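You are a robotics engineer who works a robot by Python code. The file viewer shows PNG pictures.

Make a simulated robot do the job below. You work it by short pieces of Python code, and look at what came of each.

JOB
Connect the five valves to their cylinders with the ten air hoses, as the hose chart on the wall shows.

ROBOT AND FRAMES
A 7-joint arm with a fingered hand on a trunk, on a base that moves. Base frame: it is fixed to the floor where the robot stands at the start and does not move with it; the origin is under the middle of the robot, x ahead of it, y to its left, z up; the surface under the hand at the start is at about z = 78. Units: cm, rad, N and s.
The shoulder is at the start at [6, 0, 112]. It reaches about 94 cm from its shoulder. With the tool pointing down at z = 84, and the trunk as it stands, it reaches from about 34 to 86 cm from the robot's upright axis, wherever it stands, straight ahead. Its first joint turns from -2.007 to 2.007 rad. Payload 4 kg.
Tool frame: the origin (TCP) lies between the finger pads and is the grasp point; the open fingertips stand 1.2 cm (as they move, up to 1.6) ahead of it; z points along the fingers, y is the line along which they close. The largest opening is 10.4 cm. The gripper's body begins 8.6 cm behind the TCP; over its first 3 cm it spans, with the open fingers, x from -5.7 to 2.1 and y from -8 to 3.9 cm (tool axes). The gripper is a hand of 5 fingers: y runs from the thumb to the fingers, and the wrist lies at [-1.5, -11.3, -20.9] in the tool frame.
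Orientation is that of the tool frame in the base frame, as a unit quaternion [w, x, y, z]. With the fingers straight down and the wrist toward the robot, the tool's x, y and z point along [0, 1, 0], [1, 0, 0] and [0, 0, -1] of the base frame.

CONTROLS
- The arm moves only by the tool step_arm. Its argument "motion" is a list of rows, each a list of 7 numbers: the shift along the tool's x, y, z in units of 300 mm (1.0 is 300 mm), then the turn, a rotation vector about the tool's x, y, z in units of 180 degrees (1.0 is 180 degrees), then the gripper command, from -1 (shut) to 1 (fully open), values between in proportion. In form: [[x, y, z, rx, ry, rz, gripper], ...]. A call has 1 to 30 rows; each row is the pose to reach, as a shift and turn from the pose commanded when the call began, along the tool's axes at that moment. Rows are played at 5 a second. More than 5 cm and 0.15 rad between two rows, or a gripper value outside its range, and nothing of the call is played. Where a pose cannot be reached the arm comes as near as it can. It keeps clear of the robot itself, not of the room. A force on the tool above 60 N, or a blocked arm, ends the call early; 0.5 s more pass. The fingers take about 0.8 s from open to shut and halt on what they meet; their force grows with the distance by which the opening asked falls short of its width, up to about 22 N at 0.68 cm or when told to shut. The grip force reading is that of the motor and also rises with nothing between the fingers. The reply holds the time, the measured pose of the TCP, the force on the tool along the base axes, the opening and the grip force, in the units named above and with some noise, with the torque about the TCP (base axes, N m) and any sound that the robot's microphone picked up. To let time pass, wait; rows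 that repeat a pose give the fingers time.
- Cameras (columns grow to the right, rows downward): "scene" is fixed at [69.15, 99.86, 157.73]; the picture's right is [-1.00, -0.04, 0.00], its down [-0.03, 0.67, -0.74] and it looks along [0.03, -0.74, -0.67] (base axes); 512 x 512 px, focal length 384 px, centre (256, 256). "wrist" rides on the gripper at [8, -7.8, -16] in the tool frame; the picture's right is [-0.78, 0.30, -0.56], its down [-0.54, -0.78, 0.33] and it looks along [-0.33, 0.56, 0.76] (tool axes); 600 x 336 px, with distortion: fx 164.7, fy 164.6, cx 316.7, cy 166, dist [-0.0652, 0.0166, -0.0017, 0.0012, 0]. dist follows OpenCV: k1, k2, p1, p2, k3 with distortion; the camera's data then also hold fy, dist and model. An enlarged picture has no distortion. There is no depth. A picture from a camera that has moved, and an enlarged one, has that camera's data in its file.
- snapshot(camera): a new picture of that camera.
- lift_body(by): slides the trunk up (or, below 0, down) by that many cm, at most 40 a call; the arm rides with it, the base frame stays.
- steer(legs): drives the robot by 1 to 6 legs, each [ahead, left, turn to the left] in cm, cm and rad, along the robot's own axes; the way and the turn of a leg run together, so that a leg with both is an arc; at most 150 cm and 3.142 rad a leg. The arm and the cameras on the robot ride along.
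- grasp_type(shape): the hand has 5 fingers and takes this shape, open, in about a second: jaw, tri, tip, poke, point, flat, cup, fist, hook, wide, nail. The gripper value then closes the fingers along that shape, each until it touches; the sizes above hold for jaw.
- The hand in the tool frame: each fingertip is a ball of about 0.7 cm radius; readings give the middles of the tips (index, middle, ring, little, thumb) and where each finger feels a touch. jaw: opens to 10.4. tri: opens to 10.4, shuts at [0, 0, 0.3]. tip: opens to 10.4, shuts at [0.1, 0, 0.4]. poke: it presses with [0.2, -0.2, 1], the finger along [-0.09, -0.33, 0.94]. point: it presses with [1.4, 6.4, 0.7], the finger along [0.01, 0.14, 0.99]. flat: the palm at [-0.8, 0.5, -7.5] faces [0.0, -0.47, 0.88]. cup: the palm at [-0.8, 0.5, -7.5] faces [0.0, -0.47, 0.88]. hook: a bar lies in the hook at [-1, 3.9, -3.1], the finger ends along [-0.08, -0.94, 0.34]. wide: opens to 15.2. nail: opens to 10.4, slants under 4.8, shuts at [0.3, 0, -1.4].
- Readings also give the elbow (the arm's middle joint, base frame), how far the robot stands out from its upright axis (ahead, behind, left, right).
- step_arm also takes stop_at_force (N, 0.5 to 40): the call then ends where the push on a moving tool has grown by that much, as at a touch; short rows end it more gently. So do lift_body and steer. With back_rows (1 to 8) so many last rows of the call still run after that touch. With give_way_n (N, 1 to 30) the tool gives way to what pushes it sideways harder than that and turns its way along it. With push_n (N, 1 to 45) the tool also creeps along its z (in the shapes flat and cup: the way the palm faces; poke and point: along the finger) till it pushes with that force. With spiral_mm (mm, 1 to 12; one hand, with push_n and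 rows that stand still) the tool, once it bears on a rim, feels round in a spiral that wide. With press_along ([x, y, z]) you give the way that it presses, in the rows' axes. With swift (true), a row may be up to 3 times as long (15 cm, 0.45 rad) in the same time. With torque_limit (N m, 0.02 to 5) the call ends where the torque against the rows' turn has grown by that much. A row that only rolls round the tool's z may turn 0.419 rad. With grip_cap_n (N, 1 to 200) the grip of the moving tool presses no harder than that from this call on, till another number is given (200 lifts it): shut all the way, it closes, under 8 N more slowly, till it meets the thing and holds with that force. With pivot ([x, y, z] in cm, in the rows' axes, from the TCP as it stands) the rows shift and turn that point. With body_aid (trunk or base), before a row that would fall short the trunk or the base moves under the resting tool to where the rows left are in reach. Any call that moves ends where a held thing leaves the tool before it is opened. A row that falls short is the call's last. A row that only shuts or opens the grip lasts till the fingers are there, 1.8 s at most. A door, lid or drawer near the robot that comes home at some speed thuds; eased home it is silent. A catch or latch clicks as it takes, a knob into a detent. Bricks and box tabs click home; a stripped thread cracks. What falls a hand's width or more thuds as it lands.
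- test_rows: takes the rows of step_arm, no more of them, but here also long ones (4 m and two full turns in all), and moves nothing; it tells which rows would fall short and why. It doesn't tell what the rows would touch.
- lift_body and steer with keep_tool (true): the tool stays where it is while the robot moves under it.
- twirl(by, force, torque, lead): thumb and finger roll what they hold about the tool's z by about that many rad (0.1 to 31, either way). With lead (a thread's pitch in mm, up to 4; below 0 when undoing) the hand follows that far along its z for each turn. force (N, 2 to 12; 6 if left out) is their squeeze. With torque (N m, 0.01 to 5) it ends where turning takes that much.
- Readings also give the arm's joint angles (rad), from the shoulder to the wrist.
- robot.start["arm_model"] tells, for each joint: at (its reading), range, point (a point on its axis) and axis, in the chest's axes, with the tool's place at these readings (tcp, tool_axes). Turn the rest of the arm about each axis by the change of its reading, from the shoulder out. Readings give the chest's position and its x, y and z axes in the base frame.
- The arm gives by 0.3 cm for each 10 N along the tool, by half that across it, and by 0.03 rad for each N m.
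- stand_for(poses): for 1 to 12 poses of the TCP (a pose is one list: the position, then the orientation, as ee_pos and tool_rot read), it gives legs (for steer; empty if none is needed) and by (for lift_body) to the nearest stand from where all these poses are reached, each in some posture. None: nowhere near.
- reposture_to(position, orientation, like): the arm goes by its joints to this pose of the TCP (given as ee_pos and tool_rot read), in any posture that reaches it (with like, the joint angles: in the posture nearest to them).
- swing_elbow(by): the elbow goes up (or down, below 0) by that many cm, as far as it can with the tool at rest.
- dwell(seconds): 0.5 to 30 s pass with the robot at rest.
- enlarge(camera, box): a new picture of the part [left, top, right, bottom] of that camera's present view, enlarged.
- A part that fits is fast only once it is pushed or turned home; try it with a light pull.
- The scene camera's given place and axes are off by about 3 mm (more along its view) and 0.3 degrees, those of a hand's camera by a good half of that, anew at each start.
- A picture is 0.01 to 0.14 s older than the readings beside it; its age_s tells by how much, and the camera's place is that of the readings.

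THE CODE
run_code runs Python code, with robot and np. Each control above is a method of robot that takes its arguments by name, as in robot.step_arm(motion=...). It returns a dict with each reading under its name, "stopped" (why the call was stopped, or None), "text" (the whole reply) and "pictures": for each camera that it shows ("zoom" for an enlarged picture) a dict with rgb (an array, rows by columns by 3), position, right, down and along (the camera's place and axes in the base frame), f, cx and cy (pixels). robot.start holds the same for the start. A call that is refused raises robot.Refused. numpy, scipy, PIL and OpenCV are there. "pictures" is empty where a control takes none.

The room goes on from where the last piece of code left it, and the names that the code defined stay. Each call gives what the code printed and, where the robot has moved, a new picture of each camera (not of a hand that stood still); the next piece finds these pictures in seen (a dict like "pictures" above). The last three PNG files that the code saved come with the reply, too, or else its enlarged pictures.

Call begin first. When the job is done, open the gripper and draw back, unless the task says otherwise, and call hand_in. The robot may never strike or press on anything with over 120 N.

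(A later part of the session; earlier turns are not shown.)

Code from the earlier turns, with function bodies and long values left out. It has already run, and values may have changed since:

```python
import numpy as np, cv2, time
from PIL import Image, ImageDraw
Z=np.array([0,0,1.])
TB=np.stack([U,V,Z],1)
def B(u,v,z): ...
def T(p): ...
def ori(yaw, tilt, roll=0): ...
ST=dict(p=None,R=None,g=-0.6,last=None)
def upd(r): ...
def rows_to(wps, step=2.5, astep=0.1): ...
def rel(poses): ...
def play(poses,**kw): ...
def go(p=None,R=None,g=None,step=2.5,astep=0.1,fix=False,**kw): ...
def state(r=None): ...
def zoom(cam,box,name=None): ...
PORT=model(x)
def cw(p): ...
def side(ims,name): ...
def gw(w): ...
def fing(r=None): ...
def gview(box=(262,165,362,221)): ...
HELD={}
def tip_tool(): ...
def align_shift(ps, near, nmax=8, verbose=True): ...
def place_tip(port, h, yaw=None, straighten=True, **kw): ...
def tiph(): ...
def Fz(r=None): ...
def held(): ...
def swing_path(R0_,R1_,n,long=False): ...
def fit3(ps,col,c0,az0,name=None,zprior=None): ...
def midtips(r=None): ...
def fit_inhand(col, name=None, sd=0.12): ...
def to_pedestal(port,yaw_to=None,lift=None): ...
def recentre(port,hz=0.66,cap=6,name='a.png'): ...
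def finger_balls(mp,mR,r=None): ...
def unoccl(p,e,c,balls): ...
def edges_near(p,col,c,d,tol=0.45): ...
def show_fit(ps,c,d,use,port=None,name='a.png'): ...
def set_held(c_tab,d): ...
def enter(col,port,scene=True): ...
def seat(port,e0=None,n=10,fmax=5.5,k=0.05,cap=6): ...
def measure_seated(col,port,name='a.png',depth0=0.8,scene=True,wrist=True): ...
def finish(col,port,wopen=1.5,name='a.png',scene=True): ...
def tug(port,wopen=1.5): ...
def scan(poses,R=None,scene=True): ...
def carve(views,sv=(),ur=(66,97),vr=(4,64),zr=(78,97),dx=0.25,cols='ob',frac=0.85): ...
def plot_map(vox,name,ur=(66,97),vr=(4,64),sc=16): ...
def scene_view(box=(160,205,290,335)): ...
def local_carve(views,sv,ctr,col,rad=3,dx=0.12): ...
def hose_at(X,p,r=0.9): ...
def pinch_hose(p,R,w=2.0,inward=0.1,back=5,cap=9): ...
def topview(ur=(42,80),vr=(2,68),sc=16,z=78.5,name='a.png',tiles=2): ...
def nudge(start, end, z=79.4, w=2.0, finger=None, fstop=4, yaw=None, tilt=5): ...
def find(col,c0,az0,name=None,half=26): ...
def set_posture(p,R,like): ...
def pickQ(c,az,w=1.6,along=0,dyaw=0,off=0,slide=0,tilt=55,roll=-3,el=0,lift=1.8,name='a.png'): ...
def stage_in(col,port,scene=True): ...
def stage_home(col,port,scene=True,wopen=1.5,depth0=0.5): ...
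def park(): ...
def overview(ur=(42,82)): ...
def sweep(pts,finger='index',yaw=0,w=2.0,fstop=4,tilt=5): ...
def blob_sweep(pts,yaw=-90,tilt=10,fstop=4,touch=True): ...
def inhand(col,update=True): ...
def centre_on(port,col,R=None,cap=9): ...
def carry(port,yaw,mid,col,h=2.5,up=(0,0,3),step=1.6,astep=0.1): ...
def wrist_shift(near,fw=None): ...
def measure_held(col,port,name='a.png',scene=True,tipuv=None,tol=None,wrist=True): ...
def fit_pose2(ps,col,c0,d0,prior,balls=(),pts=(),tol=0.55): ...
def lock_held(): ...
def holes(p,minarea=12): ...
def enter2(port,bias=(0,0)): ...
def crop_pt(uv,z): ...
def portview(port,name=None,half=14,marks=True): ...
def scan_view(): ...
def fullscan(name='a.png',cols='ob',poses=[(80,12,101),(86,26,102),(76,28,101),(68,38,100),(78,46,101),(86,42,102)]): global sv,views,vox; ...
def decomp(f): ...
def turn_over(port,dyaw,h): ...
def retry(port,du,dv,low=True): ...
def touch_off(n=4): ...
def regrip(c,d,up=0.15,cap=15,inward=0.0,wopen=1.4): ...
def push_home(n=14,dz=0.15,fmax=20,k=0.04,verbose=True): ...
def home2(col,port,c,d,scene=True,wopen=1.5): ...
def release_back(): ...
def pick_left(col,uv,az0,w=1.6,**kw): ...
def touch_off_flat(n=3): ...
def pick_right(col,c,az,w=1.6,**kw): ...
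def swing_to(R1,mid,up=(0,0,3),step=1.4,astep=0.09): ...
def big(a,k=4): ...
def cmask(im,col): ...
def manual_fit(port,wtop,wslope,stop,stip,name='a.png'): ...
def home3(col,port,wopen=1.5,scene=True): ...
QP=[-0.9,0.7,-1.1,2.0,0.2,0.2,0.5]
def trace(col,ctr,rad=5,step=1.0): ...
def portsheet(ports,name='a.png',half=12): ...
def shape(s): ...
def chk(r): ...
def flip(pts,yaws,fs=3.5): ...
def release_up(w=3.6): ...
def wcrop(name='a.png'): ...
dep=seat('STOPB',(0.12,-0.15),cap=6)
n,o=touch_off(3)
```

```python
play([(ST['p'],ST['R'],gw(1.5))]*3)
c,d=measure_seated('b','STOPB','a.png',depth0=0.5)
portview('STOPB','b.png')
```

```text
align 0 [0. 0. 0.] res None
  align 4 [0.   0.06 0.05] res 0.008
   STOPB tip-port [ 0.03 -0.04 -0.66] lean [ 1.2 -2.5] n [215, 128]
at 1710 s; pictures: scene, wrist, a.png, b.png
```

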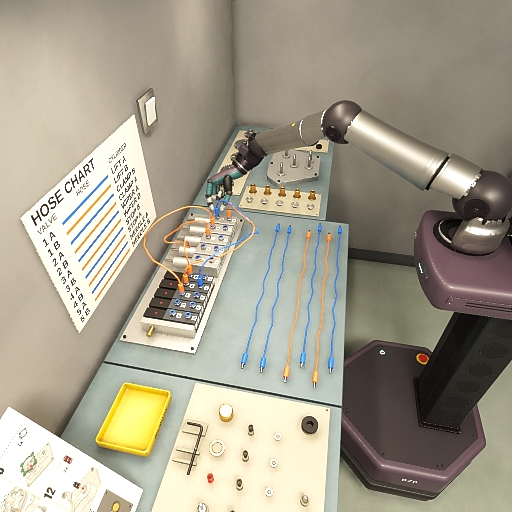

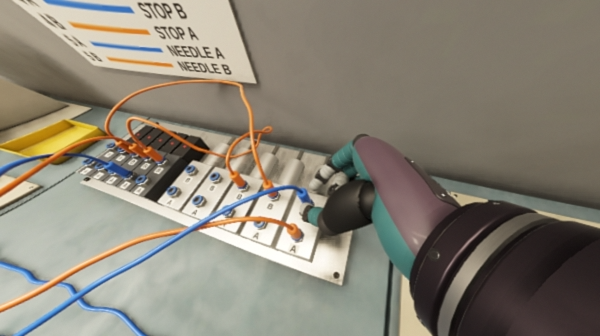

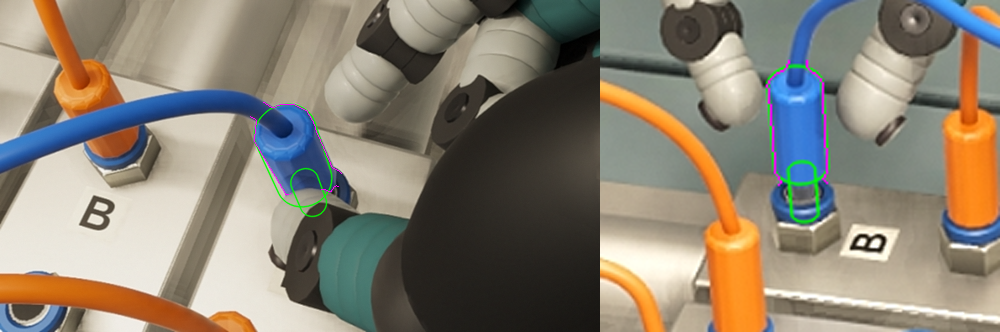

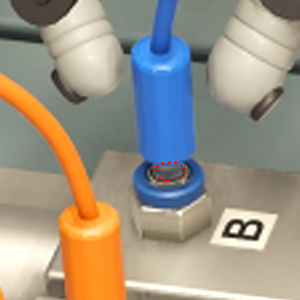

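```python
home2('b','STOPB',c,d,wopen=1.4)
portview('STOPB','b.png',marks=False)
```

```text
touch normals [-0.5 -0.4] gf 3.0 w 0.01
  touch normals [0.18 0.32] gf 3.8 w 0.55
  touch normals [0.15 0.09] gf 3.9 w 0.83
  w 0.83 gf 3.9 idx [0.06, 1.05, 0.35] thb [0.02, -1.36, 0.33] touch [[0.09, 0.43, 0.44], None, None, None, [0.12, -0.65, 0.31]]
  regrip [-0.13 -0.15  0.14] [ 0.2 -0.4  0. ] [ 0.3 -0.4  0.2]
  w 0.74 gf 15.0 idx [0.07, 0.96, 0.35] thb [0.0, -1.24, 0.33] touch [[0.1, 0.54, 0.38], None, None, None, [0.06, -0.67, 0.35]]
   [84.66 13.78 86.52] tips [84.53 14.04 86.33] F [ 0.3 -0.3  1.1] 0.74 14.3 []
   [84.72 13.74 86.38] tips [84.6  14.   86.19] F [ 0.4 -0.5  3.6] 0.75 14.6 []
   [84.75 13.72 86.35] tips [84.62 13.98 86.16] F [-0.1 -1.1  5.4] 0.78 15.2 []
   [84.67 13.73 86.15] tips [84.56 14.05 86.01] F [ 0.3 -0.2  8. ] 0.79 14.7 []
   [84.73 13.71 86.11] tips [84.52 14.07 85.95] F [-0.6 -0.9  9.2] 0.79 14.8 []
   [84.7  13.59 86.15] tips [84.57 14.04 86.04] F [-2.1 -0.9  9.2] 0.78 14.8 []
   [84.73 13.6  85.9 ] tips [84.57 14.   85.83] F [-1.3 -1.3 11.8] 0.77 14.5 []
   [84.64 13.58 85.88] tips [84.48 13.99 85.81] F [-0.5 -0.5 12.8] 0.77 15.2 []
   [84.65 13.5  85.58] tips [84.49 13.91 85.51] F [-0.6 -0.8 10. ] 0.77 14.5 ['heard: snap']
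   [84.66 13.46 85.54] tips [84.5  13.87 85.47] F [-0.3 -0.6 12.1] 0.77 15.4 []
  tug STOPB True [ 0.8  1.3 -4.4] rise 0.05 []
  align 0 [0. 0. 0.] res None
  align 3 [-0.    0.06  0.05] res 0.009
   STOPB tip-port [-0.01  0.03 -1.22] lean [-0.2  3. ] n [258, 128]
RESULT STOPB snap True tug True depth 1.22
at 1746 s; pictures: scene, wrist, c.png, b.png
```

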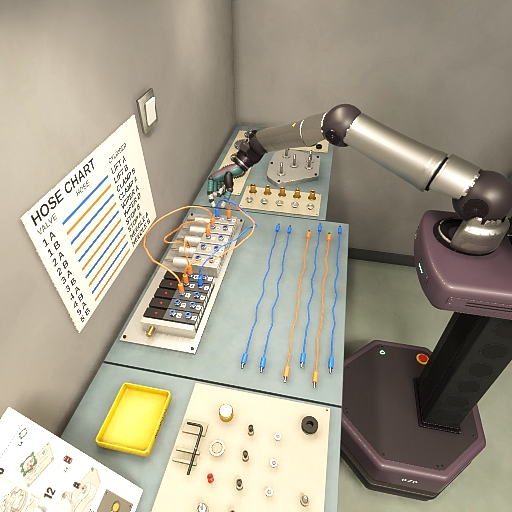

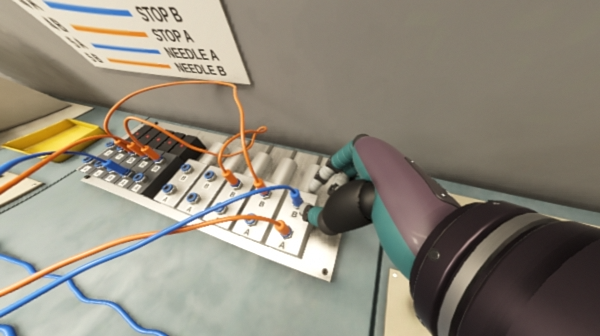

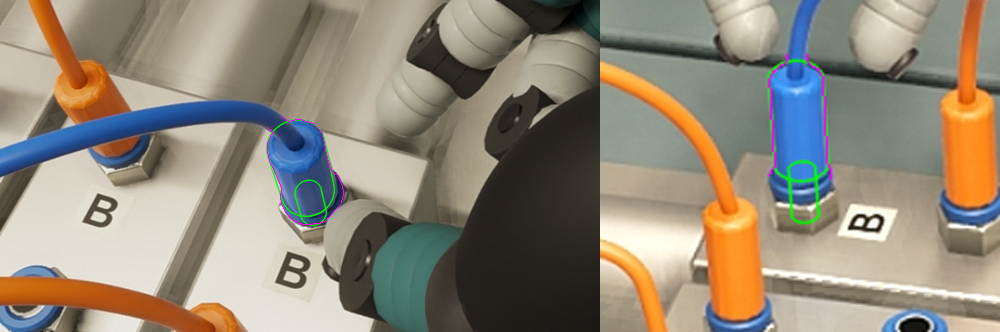

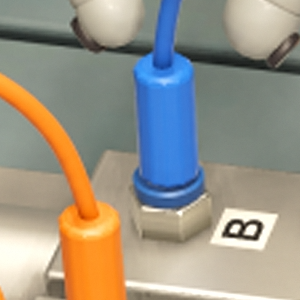

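```python
chk(go(T(ST['p'])+(0,-3,6),step=1.2,stop_at_force=3))
chk(go((78,6,107),ori(-40,20),step=2.5,stop_at_force=4))
chk(go((64,4,108),ori(-40,20),step=3.5))
set_posture((62,10,112),ori(-40,20),QP); state()
fullscan(cols='ob',poses=[(80,12,106),(76,28,106),(62,24,105),(60,42,104),(78,48,106),(86,42,107)])
Xo=trace('o',(71,28,92)); Xb=trace('b',(70,28,90))
```

```text
t 1762.8 tcp [ 61.93  10.07 112.  ] F [-0.7 -0.6 -0.1] M [-0.02 -0.02  0.  ] w 1.41 gf 0.0 q [ 0.08  0.16 -0.62  1.88  0.7   0.55 -0.34] elb [ 24.  32. 146.] chest [ 12.7  32.4 111.6]
o 23.5 165 [73.35 23.48 93.19] [0.24 0.1  0.37]
o 24.5 204 [72.19 24.49 93.08] [0.28 0.13 0.37]
o 25.5 133 [71.14 25.51 93.12] [0.22 0.1  0.31]
o 26.5 135 [70.38 26.48 93.12] [0.2 0.1 0.8]
o 27.5 170 [69.84 27.49 93.44] [0.15 0.14 0.41]
o 28.5 113 [69.48 28.52 93.89] [0.12 0.1  0.4 ]
o 29.5 110 [69.3  29.48 94.08] [0.11 0.1  0.42]
o 30.5 142 [69.27 30.51 93.82] [0.1  0.13 0.44]
o 31.5 98 [69.41 31.52 93.47] [0.12 0.1  0.41]
o 32.5 62 [69.77 32.47 93.13] [0.12 0.09 0.34]
b 23.5 180 [72.21 23.47 92.9 ] [0.25 0.1  0.38]
b 24.5 178 [71.2  24.49 92.65] [0.28 0.14 0.81]
b 25.5 217 [69.95 25.53 91.71] [0.26 0.1  0.8 ]
b 26.5 279 [69.3  26.47 91.89] [0.25 0.1  0.5 ]
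b 27.5 229 [68.95 27.5  92.84] [0.18 0.13 0.42]
b 28.5 38 [69.23 28.5  93.69] [0.39 0.09 0.48]
b 29.5 122 [70.38 29.48 93.25] [0.22 0.1  0.32]
b 30.5 196 [70.98 30.5  93.47] [0.22 0.13 0.38]
b 31.5 150 [71.4  31.52 93.58] [0.2  0.1  0.38]
b 32.5 148 [71.8  32.48 93.55] [0.19 0.1  0.42]
at 1782 s; pictures: scene, wrist, a.png, b.png
```

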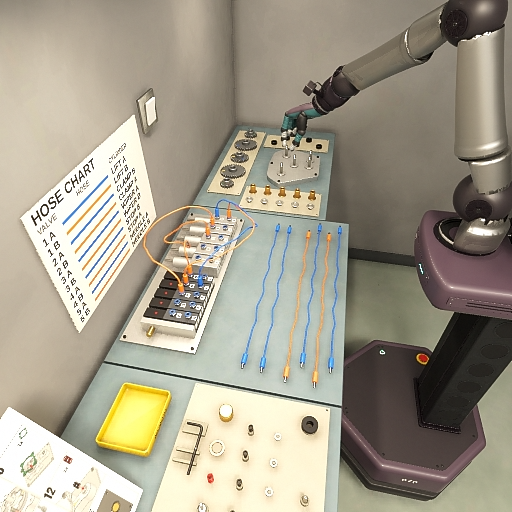

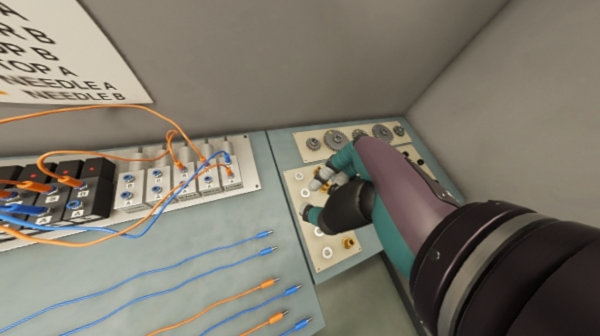

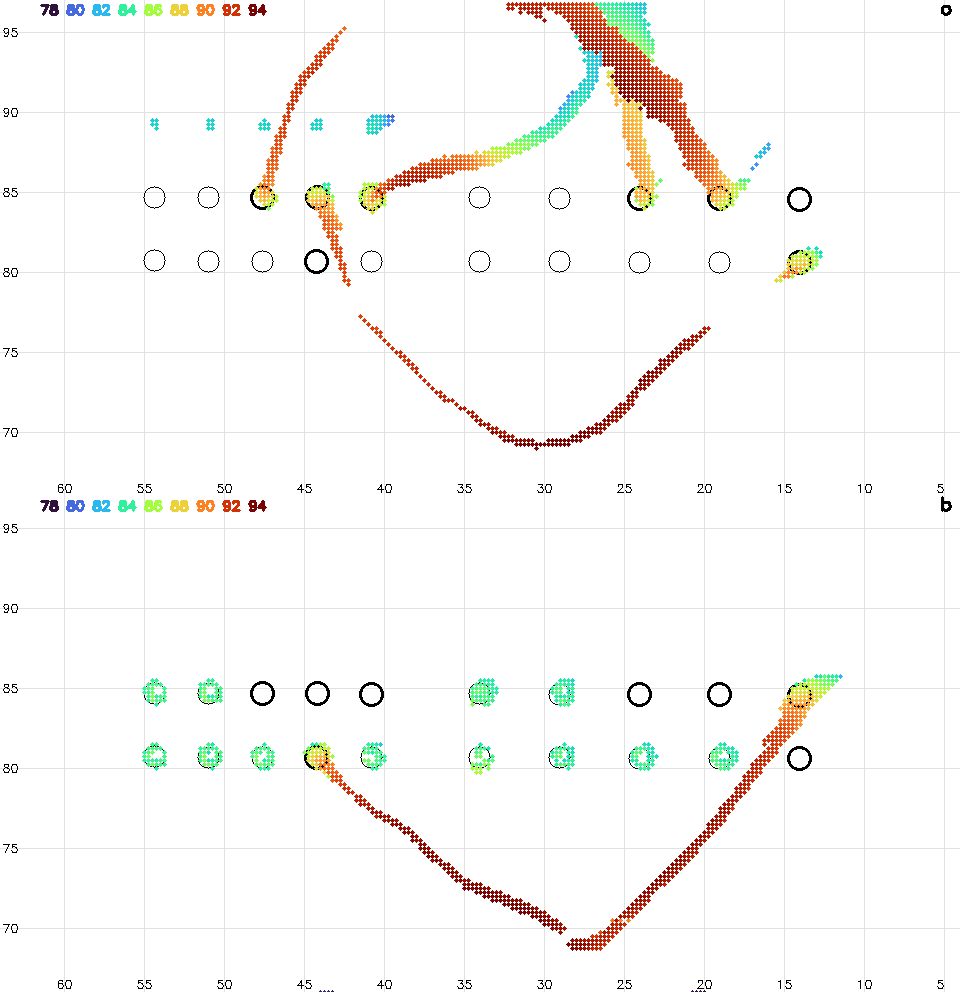

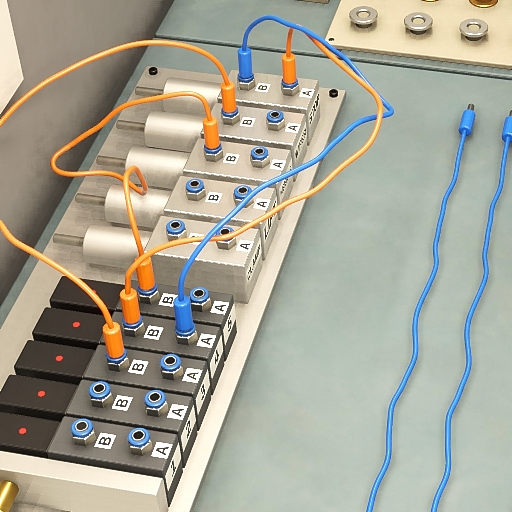

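```python
Rf=ori(0,0,-20)
go((62,20,110),ori(-10,10),step=3.5)
shape('jaw'); go(g=gw(3.5))
set_posture((66,28,106),Rf,[0.2,0.3,0.1,2.2,-0.3,-0.3,0.1]); state()
i0,i1=pinch_hose((69.6,29.2,92.0),Rf,w=3.6,cap=5)
side([i0[40:300,150:450],i1[40:300,150:450]],'b.png'); state()
```

```text
t 1789.4 tcp [ 65.95  27.86 106.04] F [ 0.1  0.4 -0.2] M [-0.01 -0.02  0.01] w 3.65 gf 0.1 q [ 0.49  0.15  0.31  2.2  -0.62 -0.22  0.47] elb [ 23.  30. 146.] chest [ 12.5  32.6 111.4]
at [-0.15  0.25  0.06] [ 1.   0.7 -0.2]
  w 0.0 gf 5.5 idx [0.56, 0.23, 0.38] thb [-0.06, -0.61, 0.35] touch None
t 1797.1 tcp [69.39 29.44 92.41] F [ 0.4 -0.4  0.3] M [ 0.   -0.02  0.01] w 0.0 gf 5.5 q [ 0.2   0.6   0.07  2.15 -0.18 -0.6   0.04] elb [ 38.  28. 141.] chest [ 12.6  32.4 111.6]
at 1797 s; pictures: scene, wrist, b.png
```

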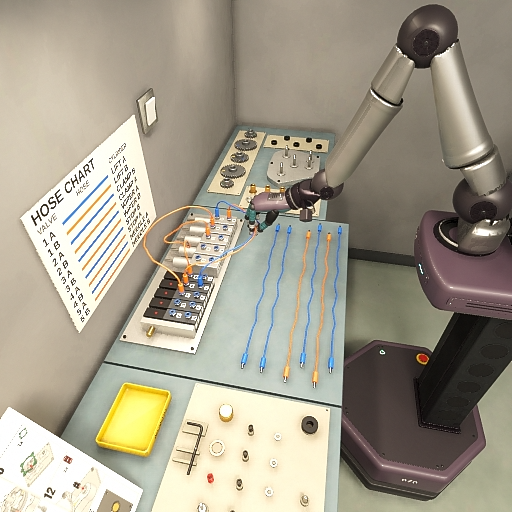

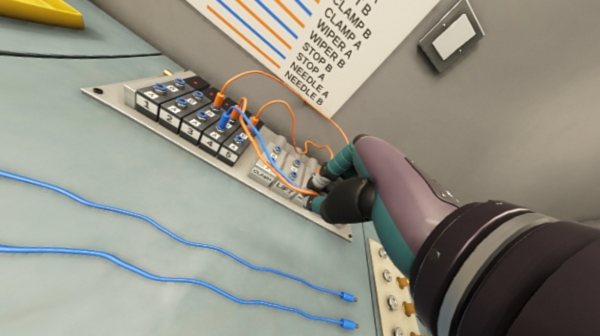

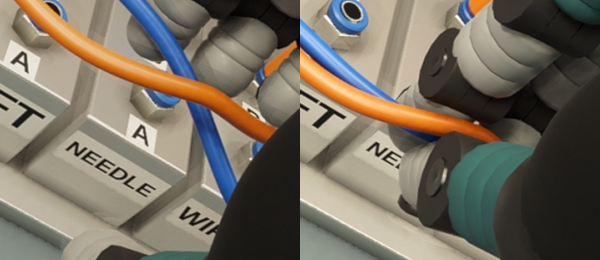

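```python
r=flip([(74,29,96.5),(82,29,99.5),(89,29,97.5),(92.8,29,91.5),(92.8,29,85.5)],[0,0,0,0,0])
```

```text
t 1811.6 tcp [92.78 28.94 85.29] F [-0.2 -0.   0.2] M [0.02 0.02 0.  ] w 0.0 gf 5.1 q [ 0.14  1.14  0.09  1.22 -0.21 -0.22  0.08] elb [ 50.  28. 126.] chest [ 12.7  32.5 111.4]
  w 0.0 gf 5.1 idx [0.56, 0.23, 0.38] thb [0.06, -0.59, 0.3] touch None
at 1812 s; pictures: scene, wrist, a.png
```

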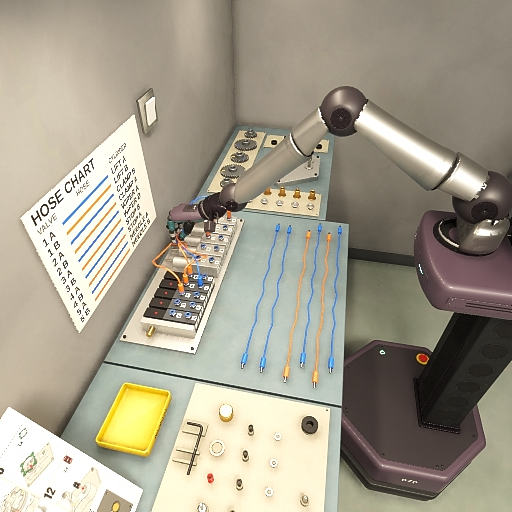

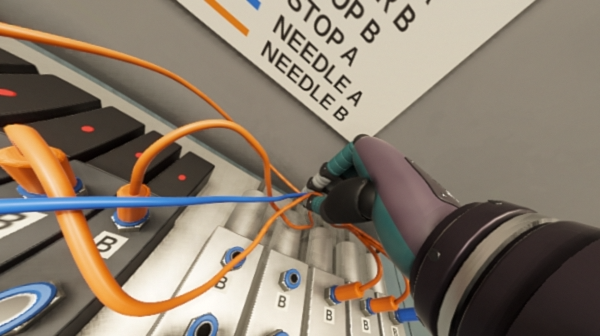

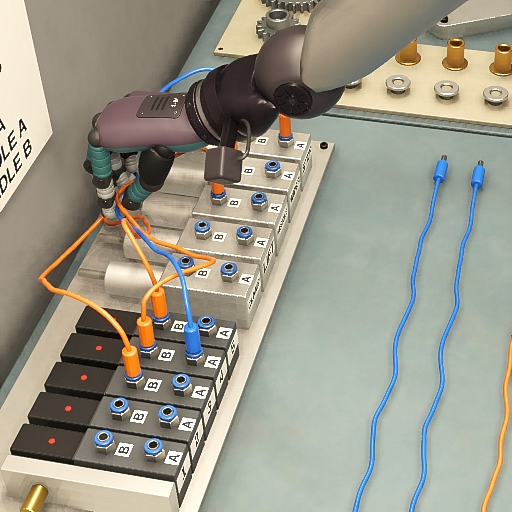

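```python
upd(robot.dwell(seconds=4))
r=go((91.5,29,90.5),ori(0,0,-12),step=1.0,stop_at_force=3)
play([(ST['p'],ST['R'],gw(4.5))]*4); upd(robot.dwell(seconds=1)); state()
Image.fromarray(zoom('scene',(140,165,290,315))['rgb']).save('a.png')
Image.fromarray(gview((220,110,400,270))['rgb']).save('b.png')
```

```text
t 1820.9 tcp [91.45 29.11 90.18] F [-0.2 -0.1  0.2] M [-0.05  0.   -0.01] w 4.41 gf 0.1 q [ 0.17  1.02  0.15  1.21 -0.23  0.06  0.07] elb [ 48.  28. 130.] chest [ 12.8  32.5 111.4]
at 1821 s; pictures: scene, wrist, a.png, b.png
```

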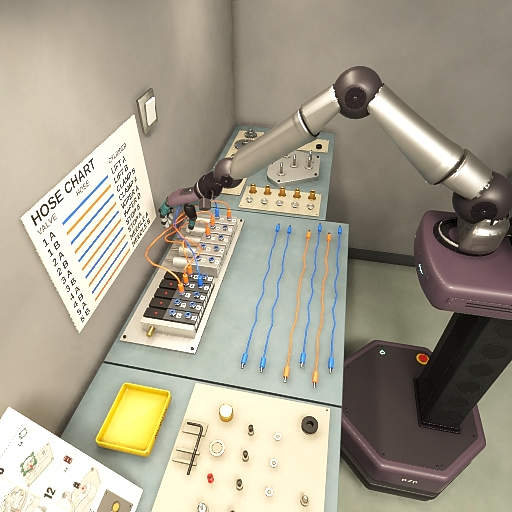

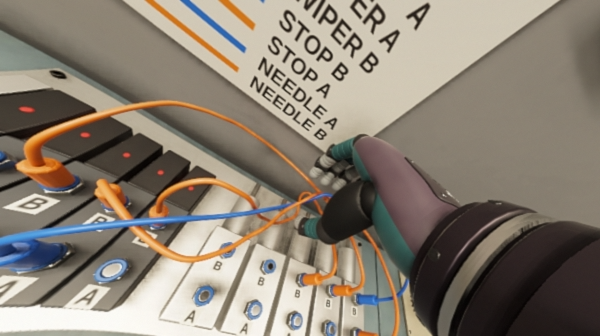

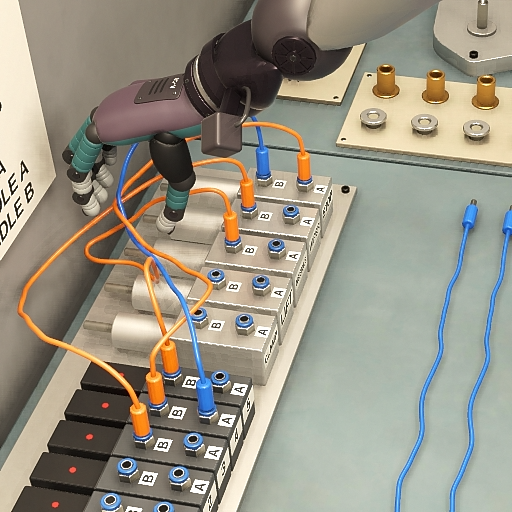

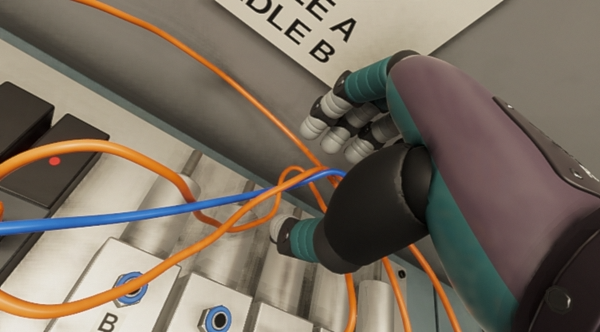

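```python
r=go((90.7,29,97),step=1.0,stop_at_force=2.5)
if not r['stopped']: r=go((89.5,29,106),step=1.2,stop_at_force=2.5)
state()
Image.fromarray(zoom('scene',(130,140,300,310))['rgb']).save('a.png')
```

```text
t 1828.0 tcp [ 89.42  28.83 105.9 ] F [-0.5 -1.4  0.5] M [0.01 0.   0.01] w 4.41 gf 0.0 q [ 0.24  0.74  0.24  1.25 -0.2   0.32  0.03] elb [ 41.  27. 137.] chest [ 12.7  32.5 111.4]
at 1828 s; pictures: scene, wrist, a.png
```

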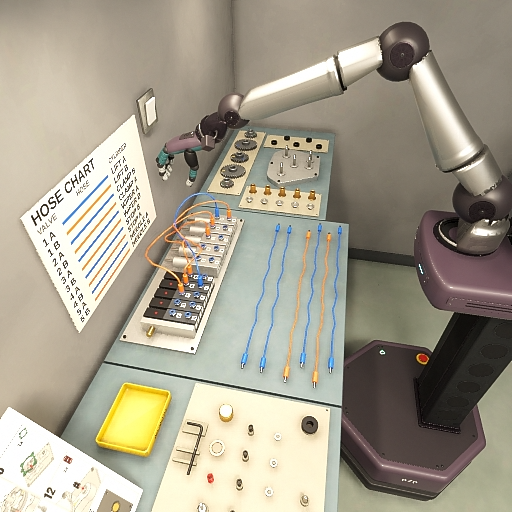

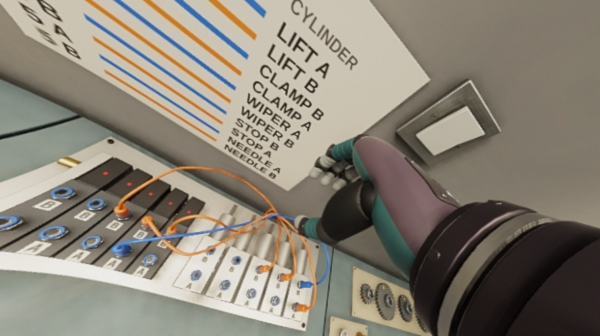

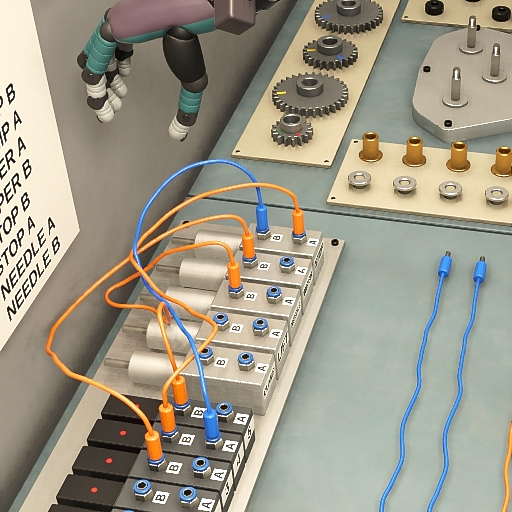

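```python
chk(go((76,28,109),stop_at_force=4)); chk(go((64,15,110),ori(-25,15),step=3.0))
shape('tip'); go(g=gw(2.0))
fullscan(cols='ob',poses=[(80,12,104),(76,28,103),(66,38,102),(78,48,103),(86,42,105),(86,26,105)])
state()
```

```text
t 1856.8 tcp [ 64.11   3.45 105.94] F [ 0.1 -0.5 -0.6] M [0.02 0.02 0.01] w 1.88 gf 0.2 q [ 1.02  0.39  0.36  1.77  0.46  0.38 -0.3 ] elb [ 26.  21. 144.] chest [ 12.8  32.4 111.6]
at 1857 s; pictures: scene, wrist, a.png, b.png
```

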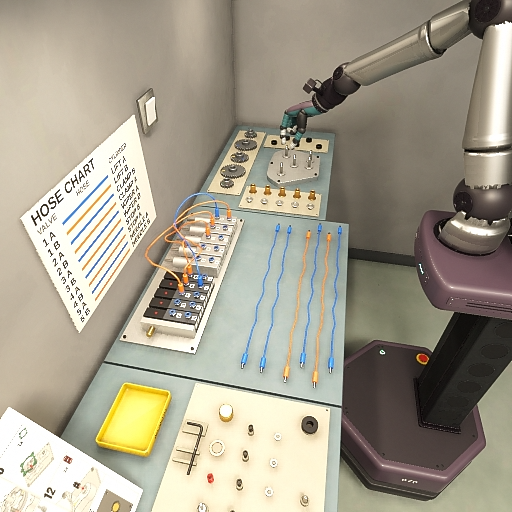

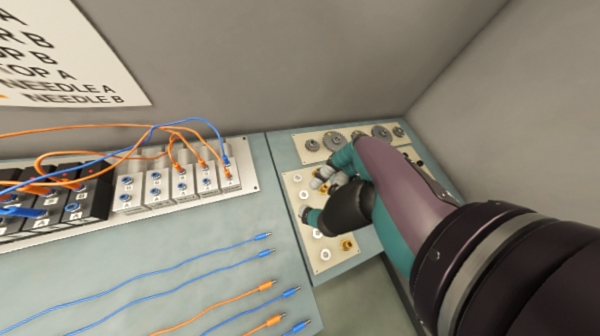

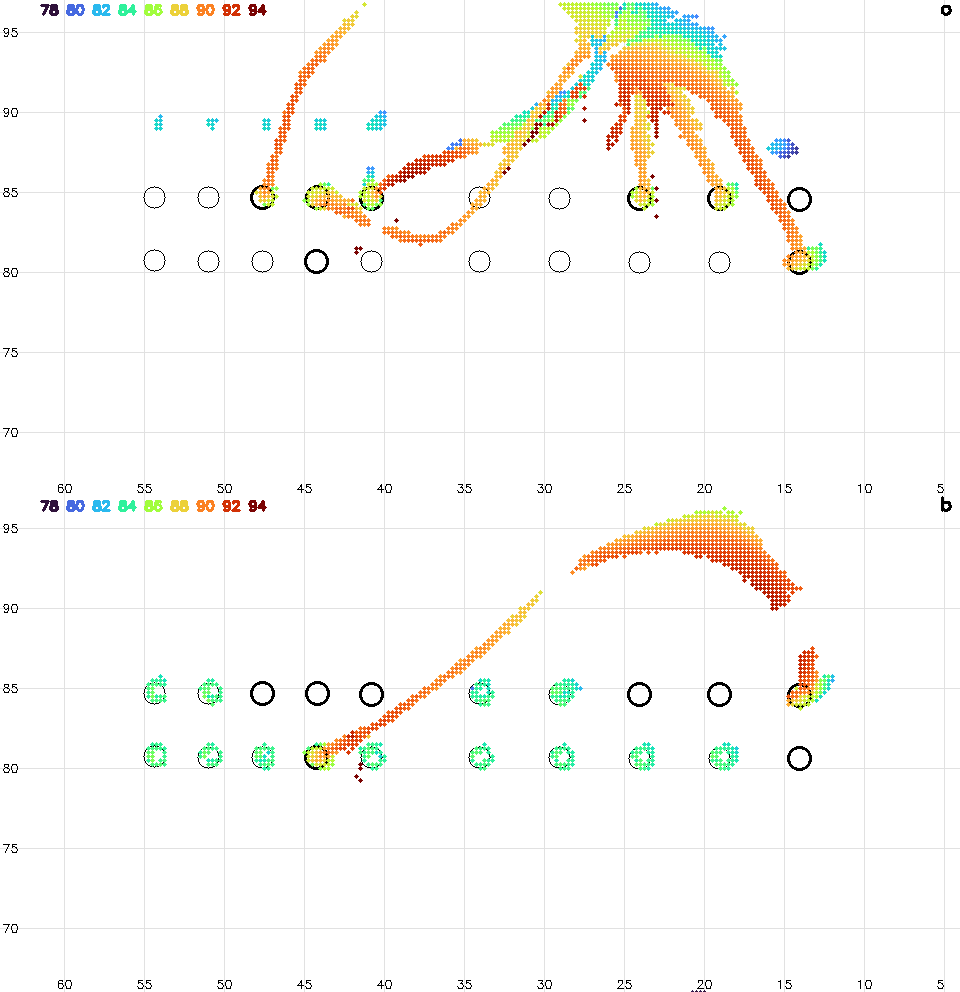

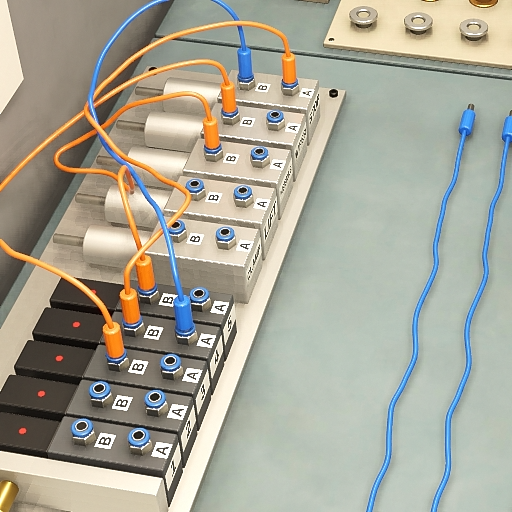

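```python
def push_back(pts,R=None,top=104,fs=3):
    R=ori(0,0,-20) if R is None else R
    p0=np.array(pts[0],float)
    chk(go((p0[0]-3,p0[1],top),R,gw(0.1),step=3))
    chk(go(p0,step=1.5,stop_at_force=fs))
    for p in pts[1:]:
        r=go(p,step=0.8,stop_at_force=fs)
        if r['stopped']: break
    state(); upd(robot.dwell(seconds=2))
    Image.fromarray(zoom('scene',(140,185,280,325))['rgb']).save('a.png')
    p=T(ST['p'])
    r=go((p[0]-2.5,p[1],p[2]+3),step=1.0,stop_at_force=2.5)
    if not r['stopped']: r=go((p[0]-4,p[1],top),step=1.2,stop_at_force=2.5)
    state()
    Image.fromarray(zoom('scene',(140,185,280,325))['rgb']).save('b.png')
    return r
set_posture((66,30,106),ori(0,0,-20),[0.2,0.3,0.1,2.2,-0.3,-0.3,0.1])
r=push_back([(78,35.8,88),(85,35.8,87.5),(92,36.5,86.5)])
```

```text
t 1874.7 tcp [92.23 36.51 86.49] F [-0.8  0.2 -1.1] M [-0.02 -0.01  0.01] w 0.3 gf 0.1 q [-0.09  1.1  -0.07  1.27  0.09 -0.21 -0.  ] elb [ 49.  35. 127.] chest [ 12.7  32.4 111.5]
t 1885.0 tcp [ 88.12  36.42 103.83] F [ 1.1 -0.5  0.1] M [-0.02 -0.02  0.01] w 0.3 gf 0.0 q [-0.12  0.69 -0.11  1.45  0.09  0.01 -0.01] elb [ 40.  35. 139.] chest [ 12.7  32.4 111.5]
at 1885 s; pictures: scene, wrist, a.png, b.png
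```

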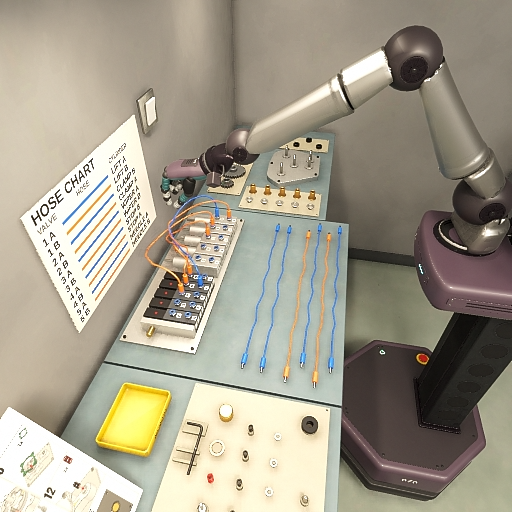

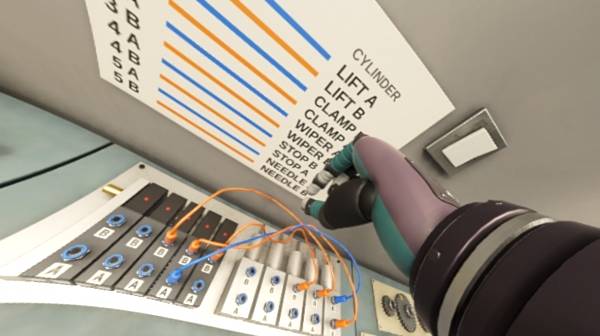

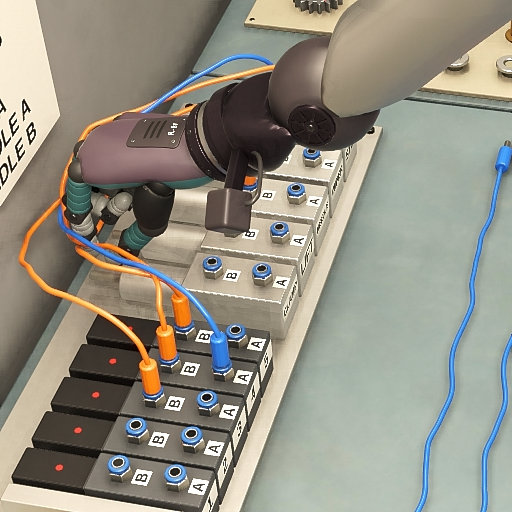

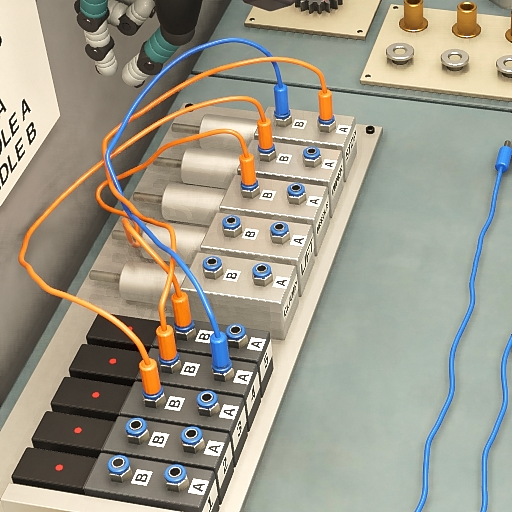

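```python
chk(go((72,30,107),step=3)); chk(go((64,4,106),ori(-40,20),gw(1.6),step=3.5))
ok=pick_left('o',(55.2,61.8),90)
```

```text
plug [55.2  61.95 78.6 ] az 89.9 el 0 res 0.48
t 1896.9 tcp [56.02 58.01 95.06] F [ 0.6 -0.   0.2] M [-0.01 -0.02  0.  ] w 1.76 gf 0.0 q [-0.59  0.98 -0.6   1.54  1.19  1.87  2.43] elb [ 43.  49. 131.] chest [ 12.8  32.6 111.5]
STOPPED: stopped in row 15: the force on the tool changed by as much as was asked; the commanded pose now lies on the row's line, as far along as the tool got
 down [ 0.03  0.2  -0.06] [78.73, 78.78] [0.6 1.1 1.9] [None, None, None, None, [0.14, -1.99, 1.24]]
 shut [78.74, 78.75] [0.3 0.1 2.3] 0.66
 pressed 3 [78.72, 78.84] [ 1.9 -0.4  8.1]
  w 0.65 gf 2.4 idx [0.07, 1.15, 0.37] thb [-0.19, -1.3, 0.28] touch [[0.26, 1.03, 1.02], None, None, None, [-0.08, -1.14, 0.87]]
  w 0.49 gf 2.9 idx [0.14, 1.13, 0.47] thb [-0.01, -1.17, 0.34] touch [[0.24, 0.59, 0.48], None, None, None, [0.16, -0.67, 0.53]]
 spread 2.3
True
  w 0.5 gf 3.0 idx [0.14, 1.13, 0.47] thb [-0.01, -1.17, 0.34] touch [[0.23, 0.51, 0.48], None, None, None, [0.18, -0.59, 0.55]]
  inhand off 0.16 angle 35.5 c [0.21 0.08 0.48] gf 3.0 w 0.5 n [120]
  touch normals [0.04 0.36] gf 3.3 w 0.68
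at 1914 s; pictures: scene, wrist, c.png, a.png, b.png
```

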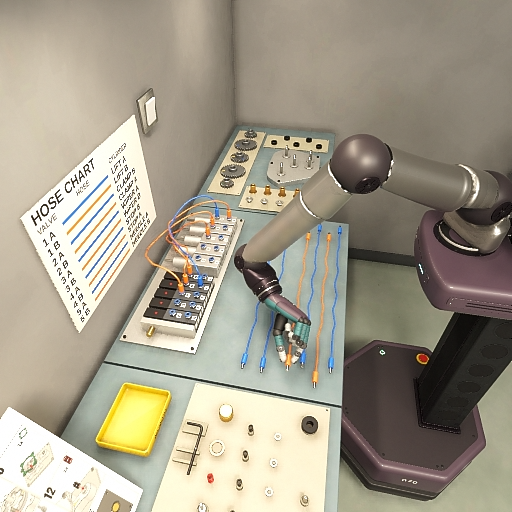

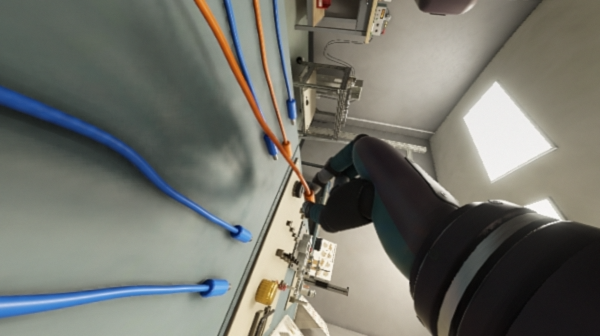

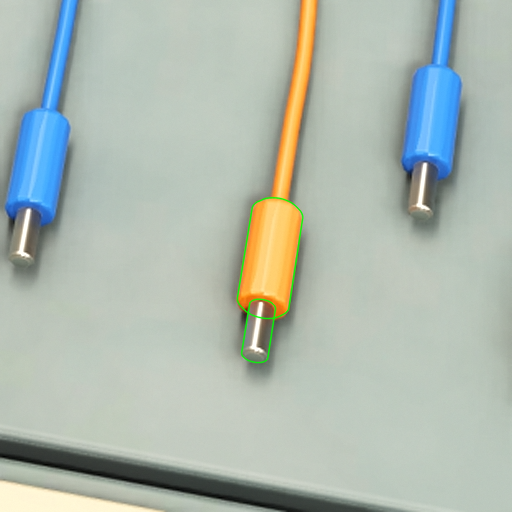

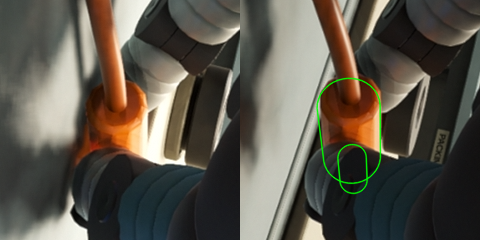

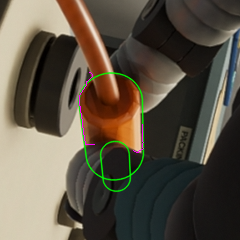

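```python
p=T(ST['p'])
t=robot.test_rows(motion=rel([(B(p[0]+1.5,p[1]+7.5,85),ST['R'],-1)])); print(t['text'][:80])
chk(go((p[0]+1.5,p[1]+7.5,85),step=1.0,stop_at_force=4)); fing()
if held():
    ok=carry('1B',-75,(72,58,88),'o',h=2.5,up=(3,-2,1)); print(ok)
    if ok: measure_held('o','1B')
```

```text
every row is in reach
fingertips at the last pose, as now bent (base frame): [[6
  w 0.86 gf 3.2 idx [0.08, 0.98, 0.42] thb [-0.03, -1.18, 0.33] touch [[0.15, 0.56, 0.36], None, None, None, [0.08, -0.65, 0.36]]
  w 0.6 gf 3.0 idx [0.08, 1.1, 0.57] thb [-0.01, -1.19, 0.24] touch [[0.2, 0.56, 0.34], None, None, None, [0.11, -0.66, 0.53]]
  inhand off 0.12 angle 31.8 c [0.04 0.01 0.64] gf 3.0 w 0.6 n [83]
t 1926.9 tcp [84.01 54.4  89.82] F [0.8 0.  0. ] M [-0.02  0.02 -0.02] w 0.6 gf 3.0 q [-1.06  1.39 -1.11  1.19  0.39  0.66  2.02] elb [ 35.  63. 118.] chest [ 12.6  32.8 111.6]
  w 0.6 gf 3.0 idx [0.08, 1.1, 0.57] thb [-0.03, -1.09, 0.37] touch [[0.18, 0.61, 0.37], None, None, None, [0.12, -0.61, 0.54]]
True
  align 0 [0. 0. 0.] res None
  align 3 [ 0.01 -0.01  0.01] res 0.006
  tip-port [0.11 0.19 2.85] lean [3.1 1.4] c [0.39 0.09 0.55] d [-0.522 -0.01   0.853] off 0.35 n [112, 77]
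at 1927 s; pictures: scene, wrist, a.png
```

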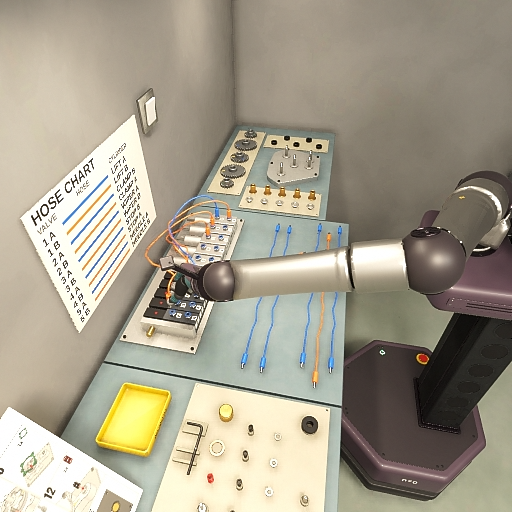

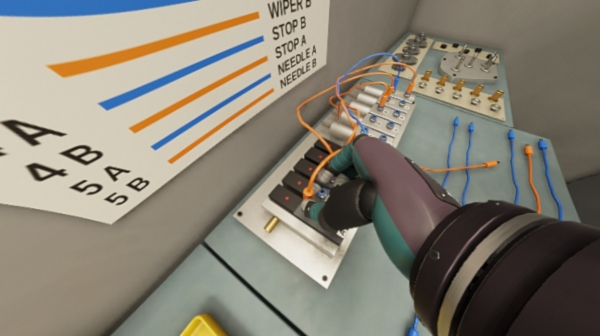

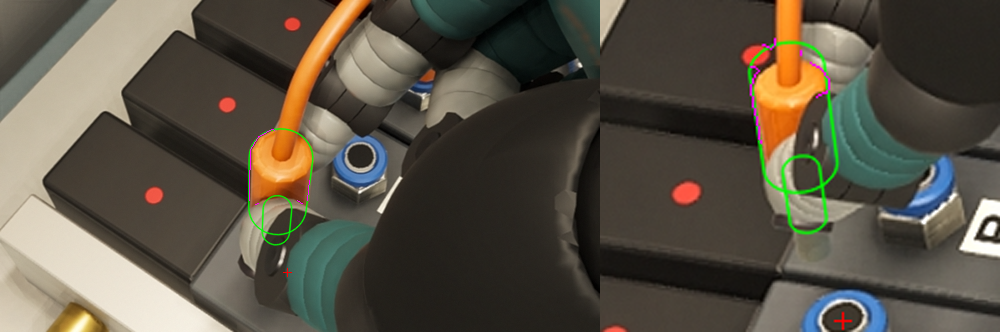

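```python
decomp(wrist_shift); decomp(align_shift)
for n in ['holes','find_holes','hole_pts','dark_holes']:
    if n in globals(): decomp(globals()[n])
wcrop('b.png')
```

```text
def wrist_shift (near, fw=None) : b=next(((200, 140, 400, 252), (200, 224, 400, 336), (130, 140, 330, 252))); <LIST_APPEND 2>; ->L16; cw(zoom('wrist',b)); ps=[]; b=b; return align_shift(ps,near,nmax=10); <!SWAP>; ?; <!SWAP>; b=?; <RERAISE 0>

def align_shift (ps, near, nmax=8, verbose=True) : A=(np.eye(3)/0.09); b=np.zeros(3); obs=[]; p=next(ps); h=next(holes(p,minarea=8)); _=ray(p,h[0],h[1]); o=_[0]; d=_[1]; <MAKE_FUNCTION None>; <SET_FUNCTION_ATTRIBUTE 8>; k=PORT((d,o),key=<code>); M=(np.eye(3)-np.outer(d,d)); <CALL_FUNCTION_EX 0>; e=(B@(PORT[k]-o)); if_true (np.linalg.norm(e)<0.6) ->L418; ->L130; obs.append((np.linalg.norm((PORT[k]-near)),k,M,e)); ->L130; M; ->L104; min; <MAKE_FUNCTION None>; obs=sorted(obs,key=<code>)[:nmax]; s=np.zeros(3); w=np.ones(len(obs)); it=next(range(6)); A1=A.copy(); b1=b.copy(); _=next(zip(w,obs)); wi=_[0]; _=_[1]; _=_[0]; k=_[1]; M=_[2]; e=_[3]; A1=(A1+=((wi*M)/0.0009)); b1=(b1+=(((wi*M)@e)/0.0009)); ->L794; L866:; ?; s=np.linalg.solve(A1,b1); _=next(obs); _=_[0]; k=_[1]; M=_[2]; e=_[3]; <LIST_APPEND 2>; ->L984; np.linalg.norm((e-(M@s))); e=e; M=M; k=k; _=_; rs=np.array([]); w=(1/(1+((rs/0.04)**2))); ->L704; L1130:; ?; if_false verbose ->L1348; if_false len(obs) ->L1336; ->L1338; '  align'(len(obs),T(s).round(2),'res',np.median(rs).round(3),None); return s; <!SWAP>; print; <!SWAP>; e=?; M=?; k=?; _=?; <RERAISE 0>

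def holes (p, minarea=12) : im=p['rgb']; hsv=cv2.cvtColor(im,cv2.COLOR_RGB2HSV); blue=((((hsv[(Ellipsis, 0)]>98)&(hsv[(Ellipsis, 0)]<120))&(hsv[(Ellipsis, 1)]>85))&(hsv[(Ellipsis, 2)]>60)).astype(np.uint8); blue=cv2.morphologyEx(blue,cv2.MORPH_CLOSE,np.ones((3, 3),np.uint8)); _=cv2.findContours(blue,cv2.RETR_CCOMP,cv2.CHAIN_APPROX_NONE); cn=_[0]; hi=_[1]; out=[]; if_not_none hi ->L474; return out; L474:; _=next(zip(cn,hi[0])); q=_[0]; h=_[1]; if_true (h[3]<0) ->L560; if_false (len(q)<12) ->L564; L560:; ->L502; L564:; a=cv2.contourArea(q); A=cv2.contourArea(cn[h[3]]); if_true (a<(minarea*1.5)) ->L710; if_true (a<(0.17*A)) ->L710; if_false (a>(0.55*A)) ->L714; L710:; ->L502; L714:; _=cv2.fitEllipse(q); _=_[0]; x=_[0]; y=_[1]; _=_[1]; w1=_[0]; w2=_[1]; _=_[2]; if_false (abs((((((np.pi*w1)*w2)/4)/a)-1))>0.08) ->L864; ->L502; L864:; out.append(((x+0.5),(y+0.5),a)); ->L502; L920:; ?; return out
at 1930 s; pictures: b.png
```

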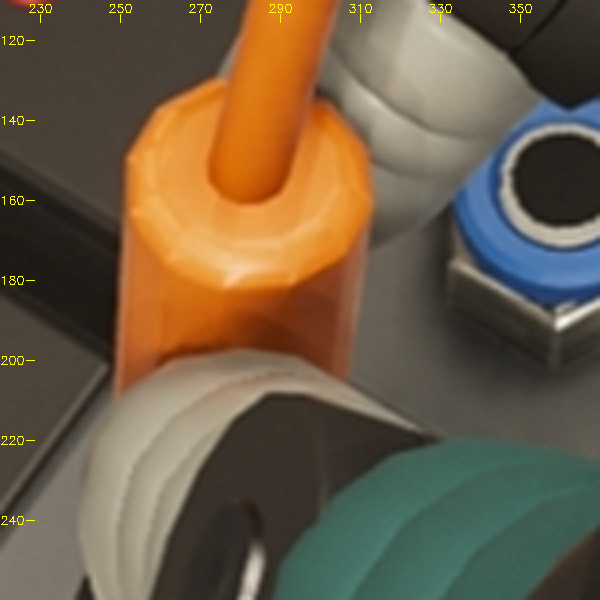

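```python
def wrist_shift(near,fw=None):
    ps=[cw(zoom('wrist',b)) for b in ((200,140,400,252),(200,224,400,336),(130,140,330,252),(262,165,362,221),(340,90,440,146))]
    return align_shift(ps,near,nmax=10)
measure_held('o','1B',tipuv=(815,250))
```

```text
align 4 [-0.07  0.17 -0.18] res 0.011
  align 3 [ 0.01 -0.01  0.02] res 0.005
  tip-port [-0.06  0.49  2.49] lean [0.7 3.9] c [0.29 0.06 0.71] d [-0.546 -0.062  0.835] off 0.36 n [96, 42]
at 1931 s; pictures: a.png
```

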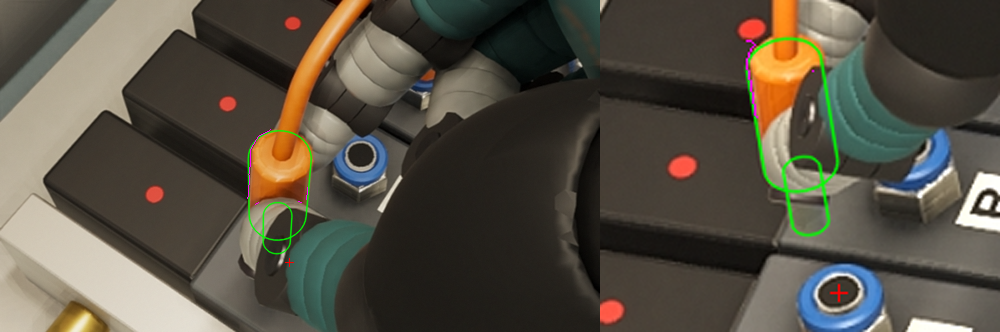

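```python
manual_fit('1B',(282,153.5),-0.095,(787,57),(811,221))
lock_held()
place_tip('1B',0.55)
HELD['s']=wrist_shift(PORT['1B']); print((tiph()-PORT['1B']).round(2))
portview('1B','b.png')
```

```text
res [ 0.6  0.4  0.6 -0.3 -0.1 -0.2 -0.1  0.4 -1.2  1.3] tip-port [-0.08  0.51  2.55] lean [1.1 4.7] c [0.3  0.07 0.64] ang 32.5
  align 1 [-0.01  0.13 -0.18] res 0.002
[ 0.25 -0.12  0.65]
at 1932 s; pictures: scene, wrist, a.png, b.png
```

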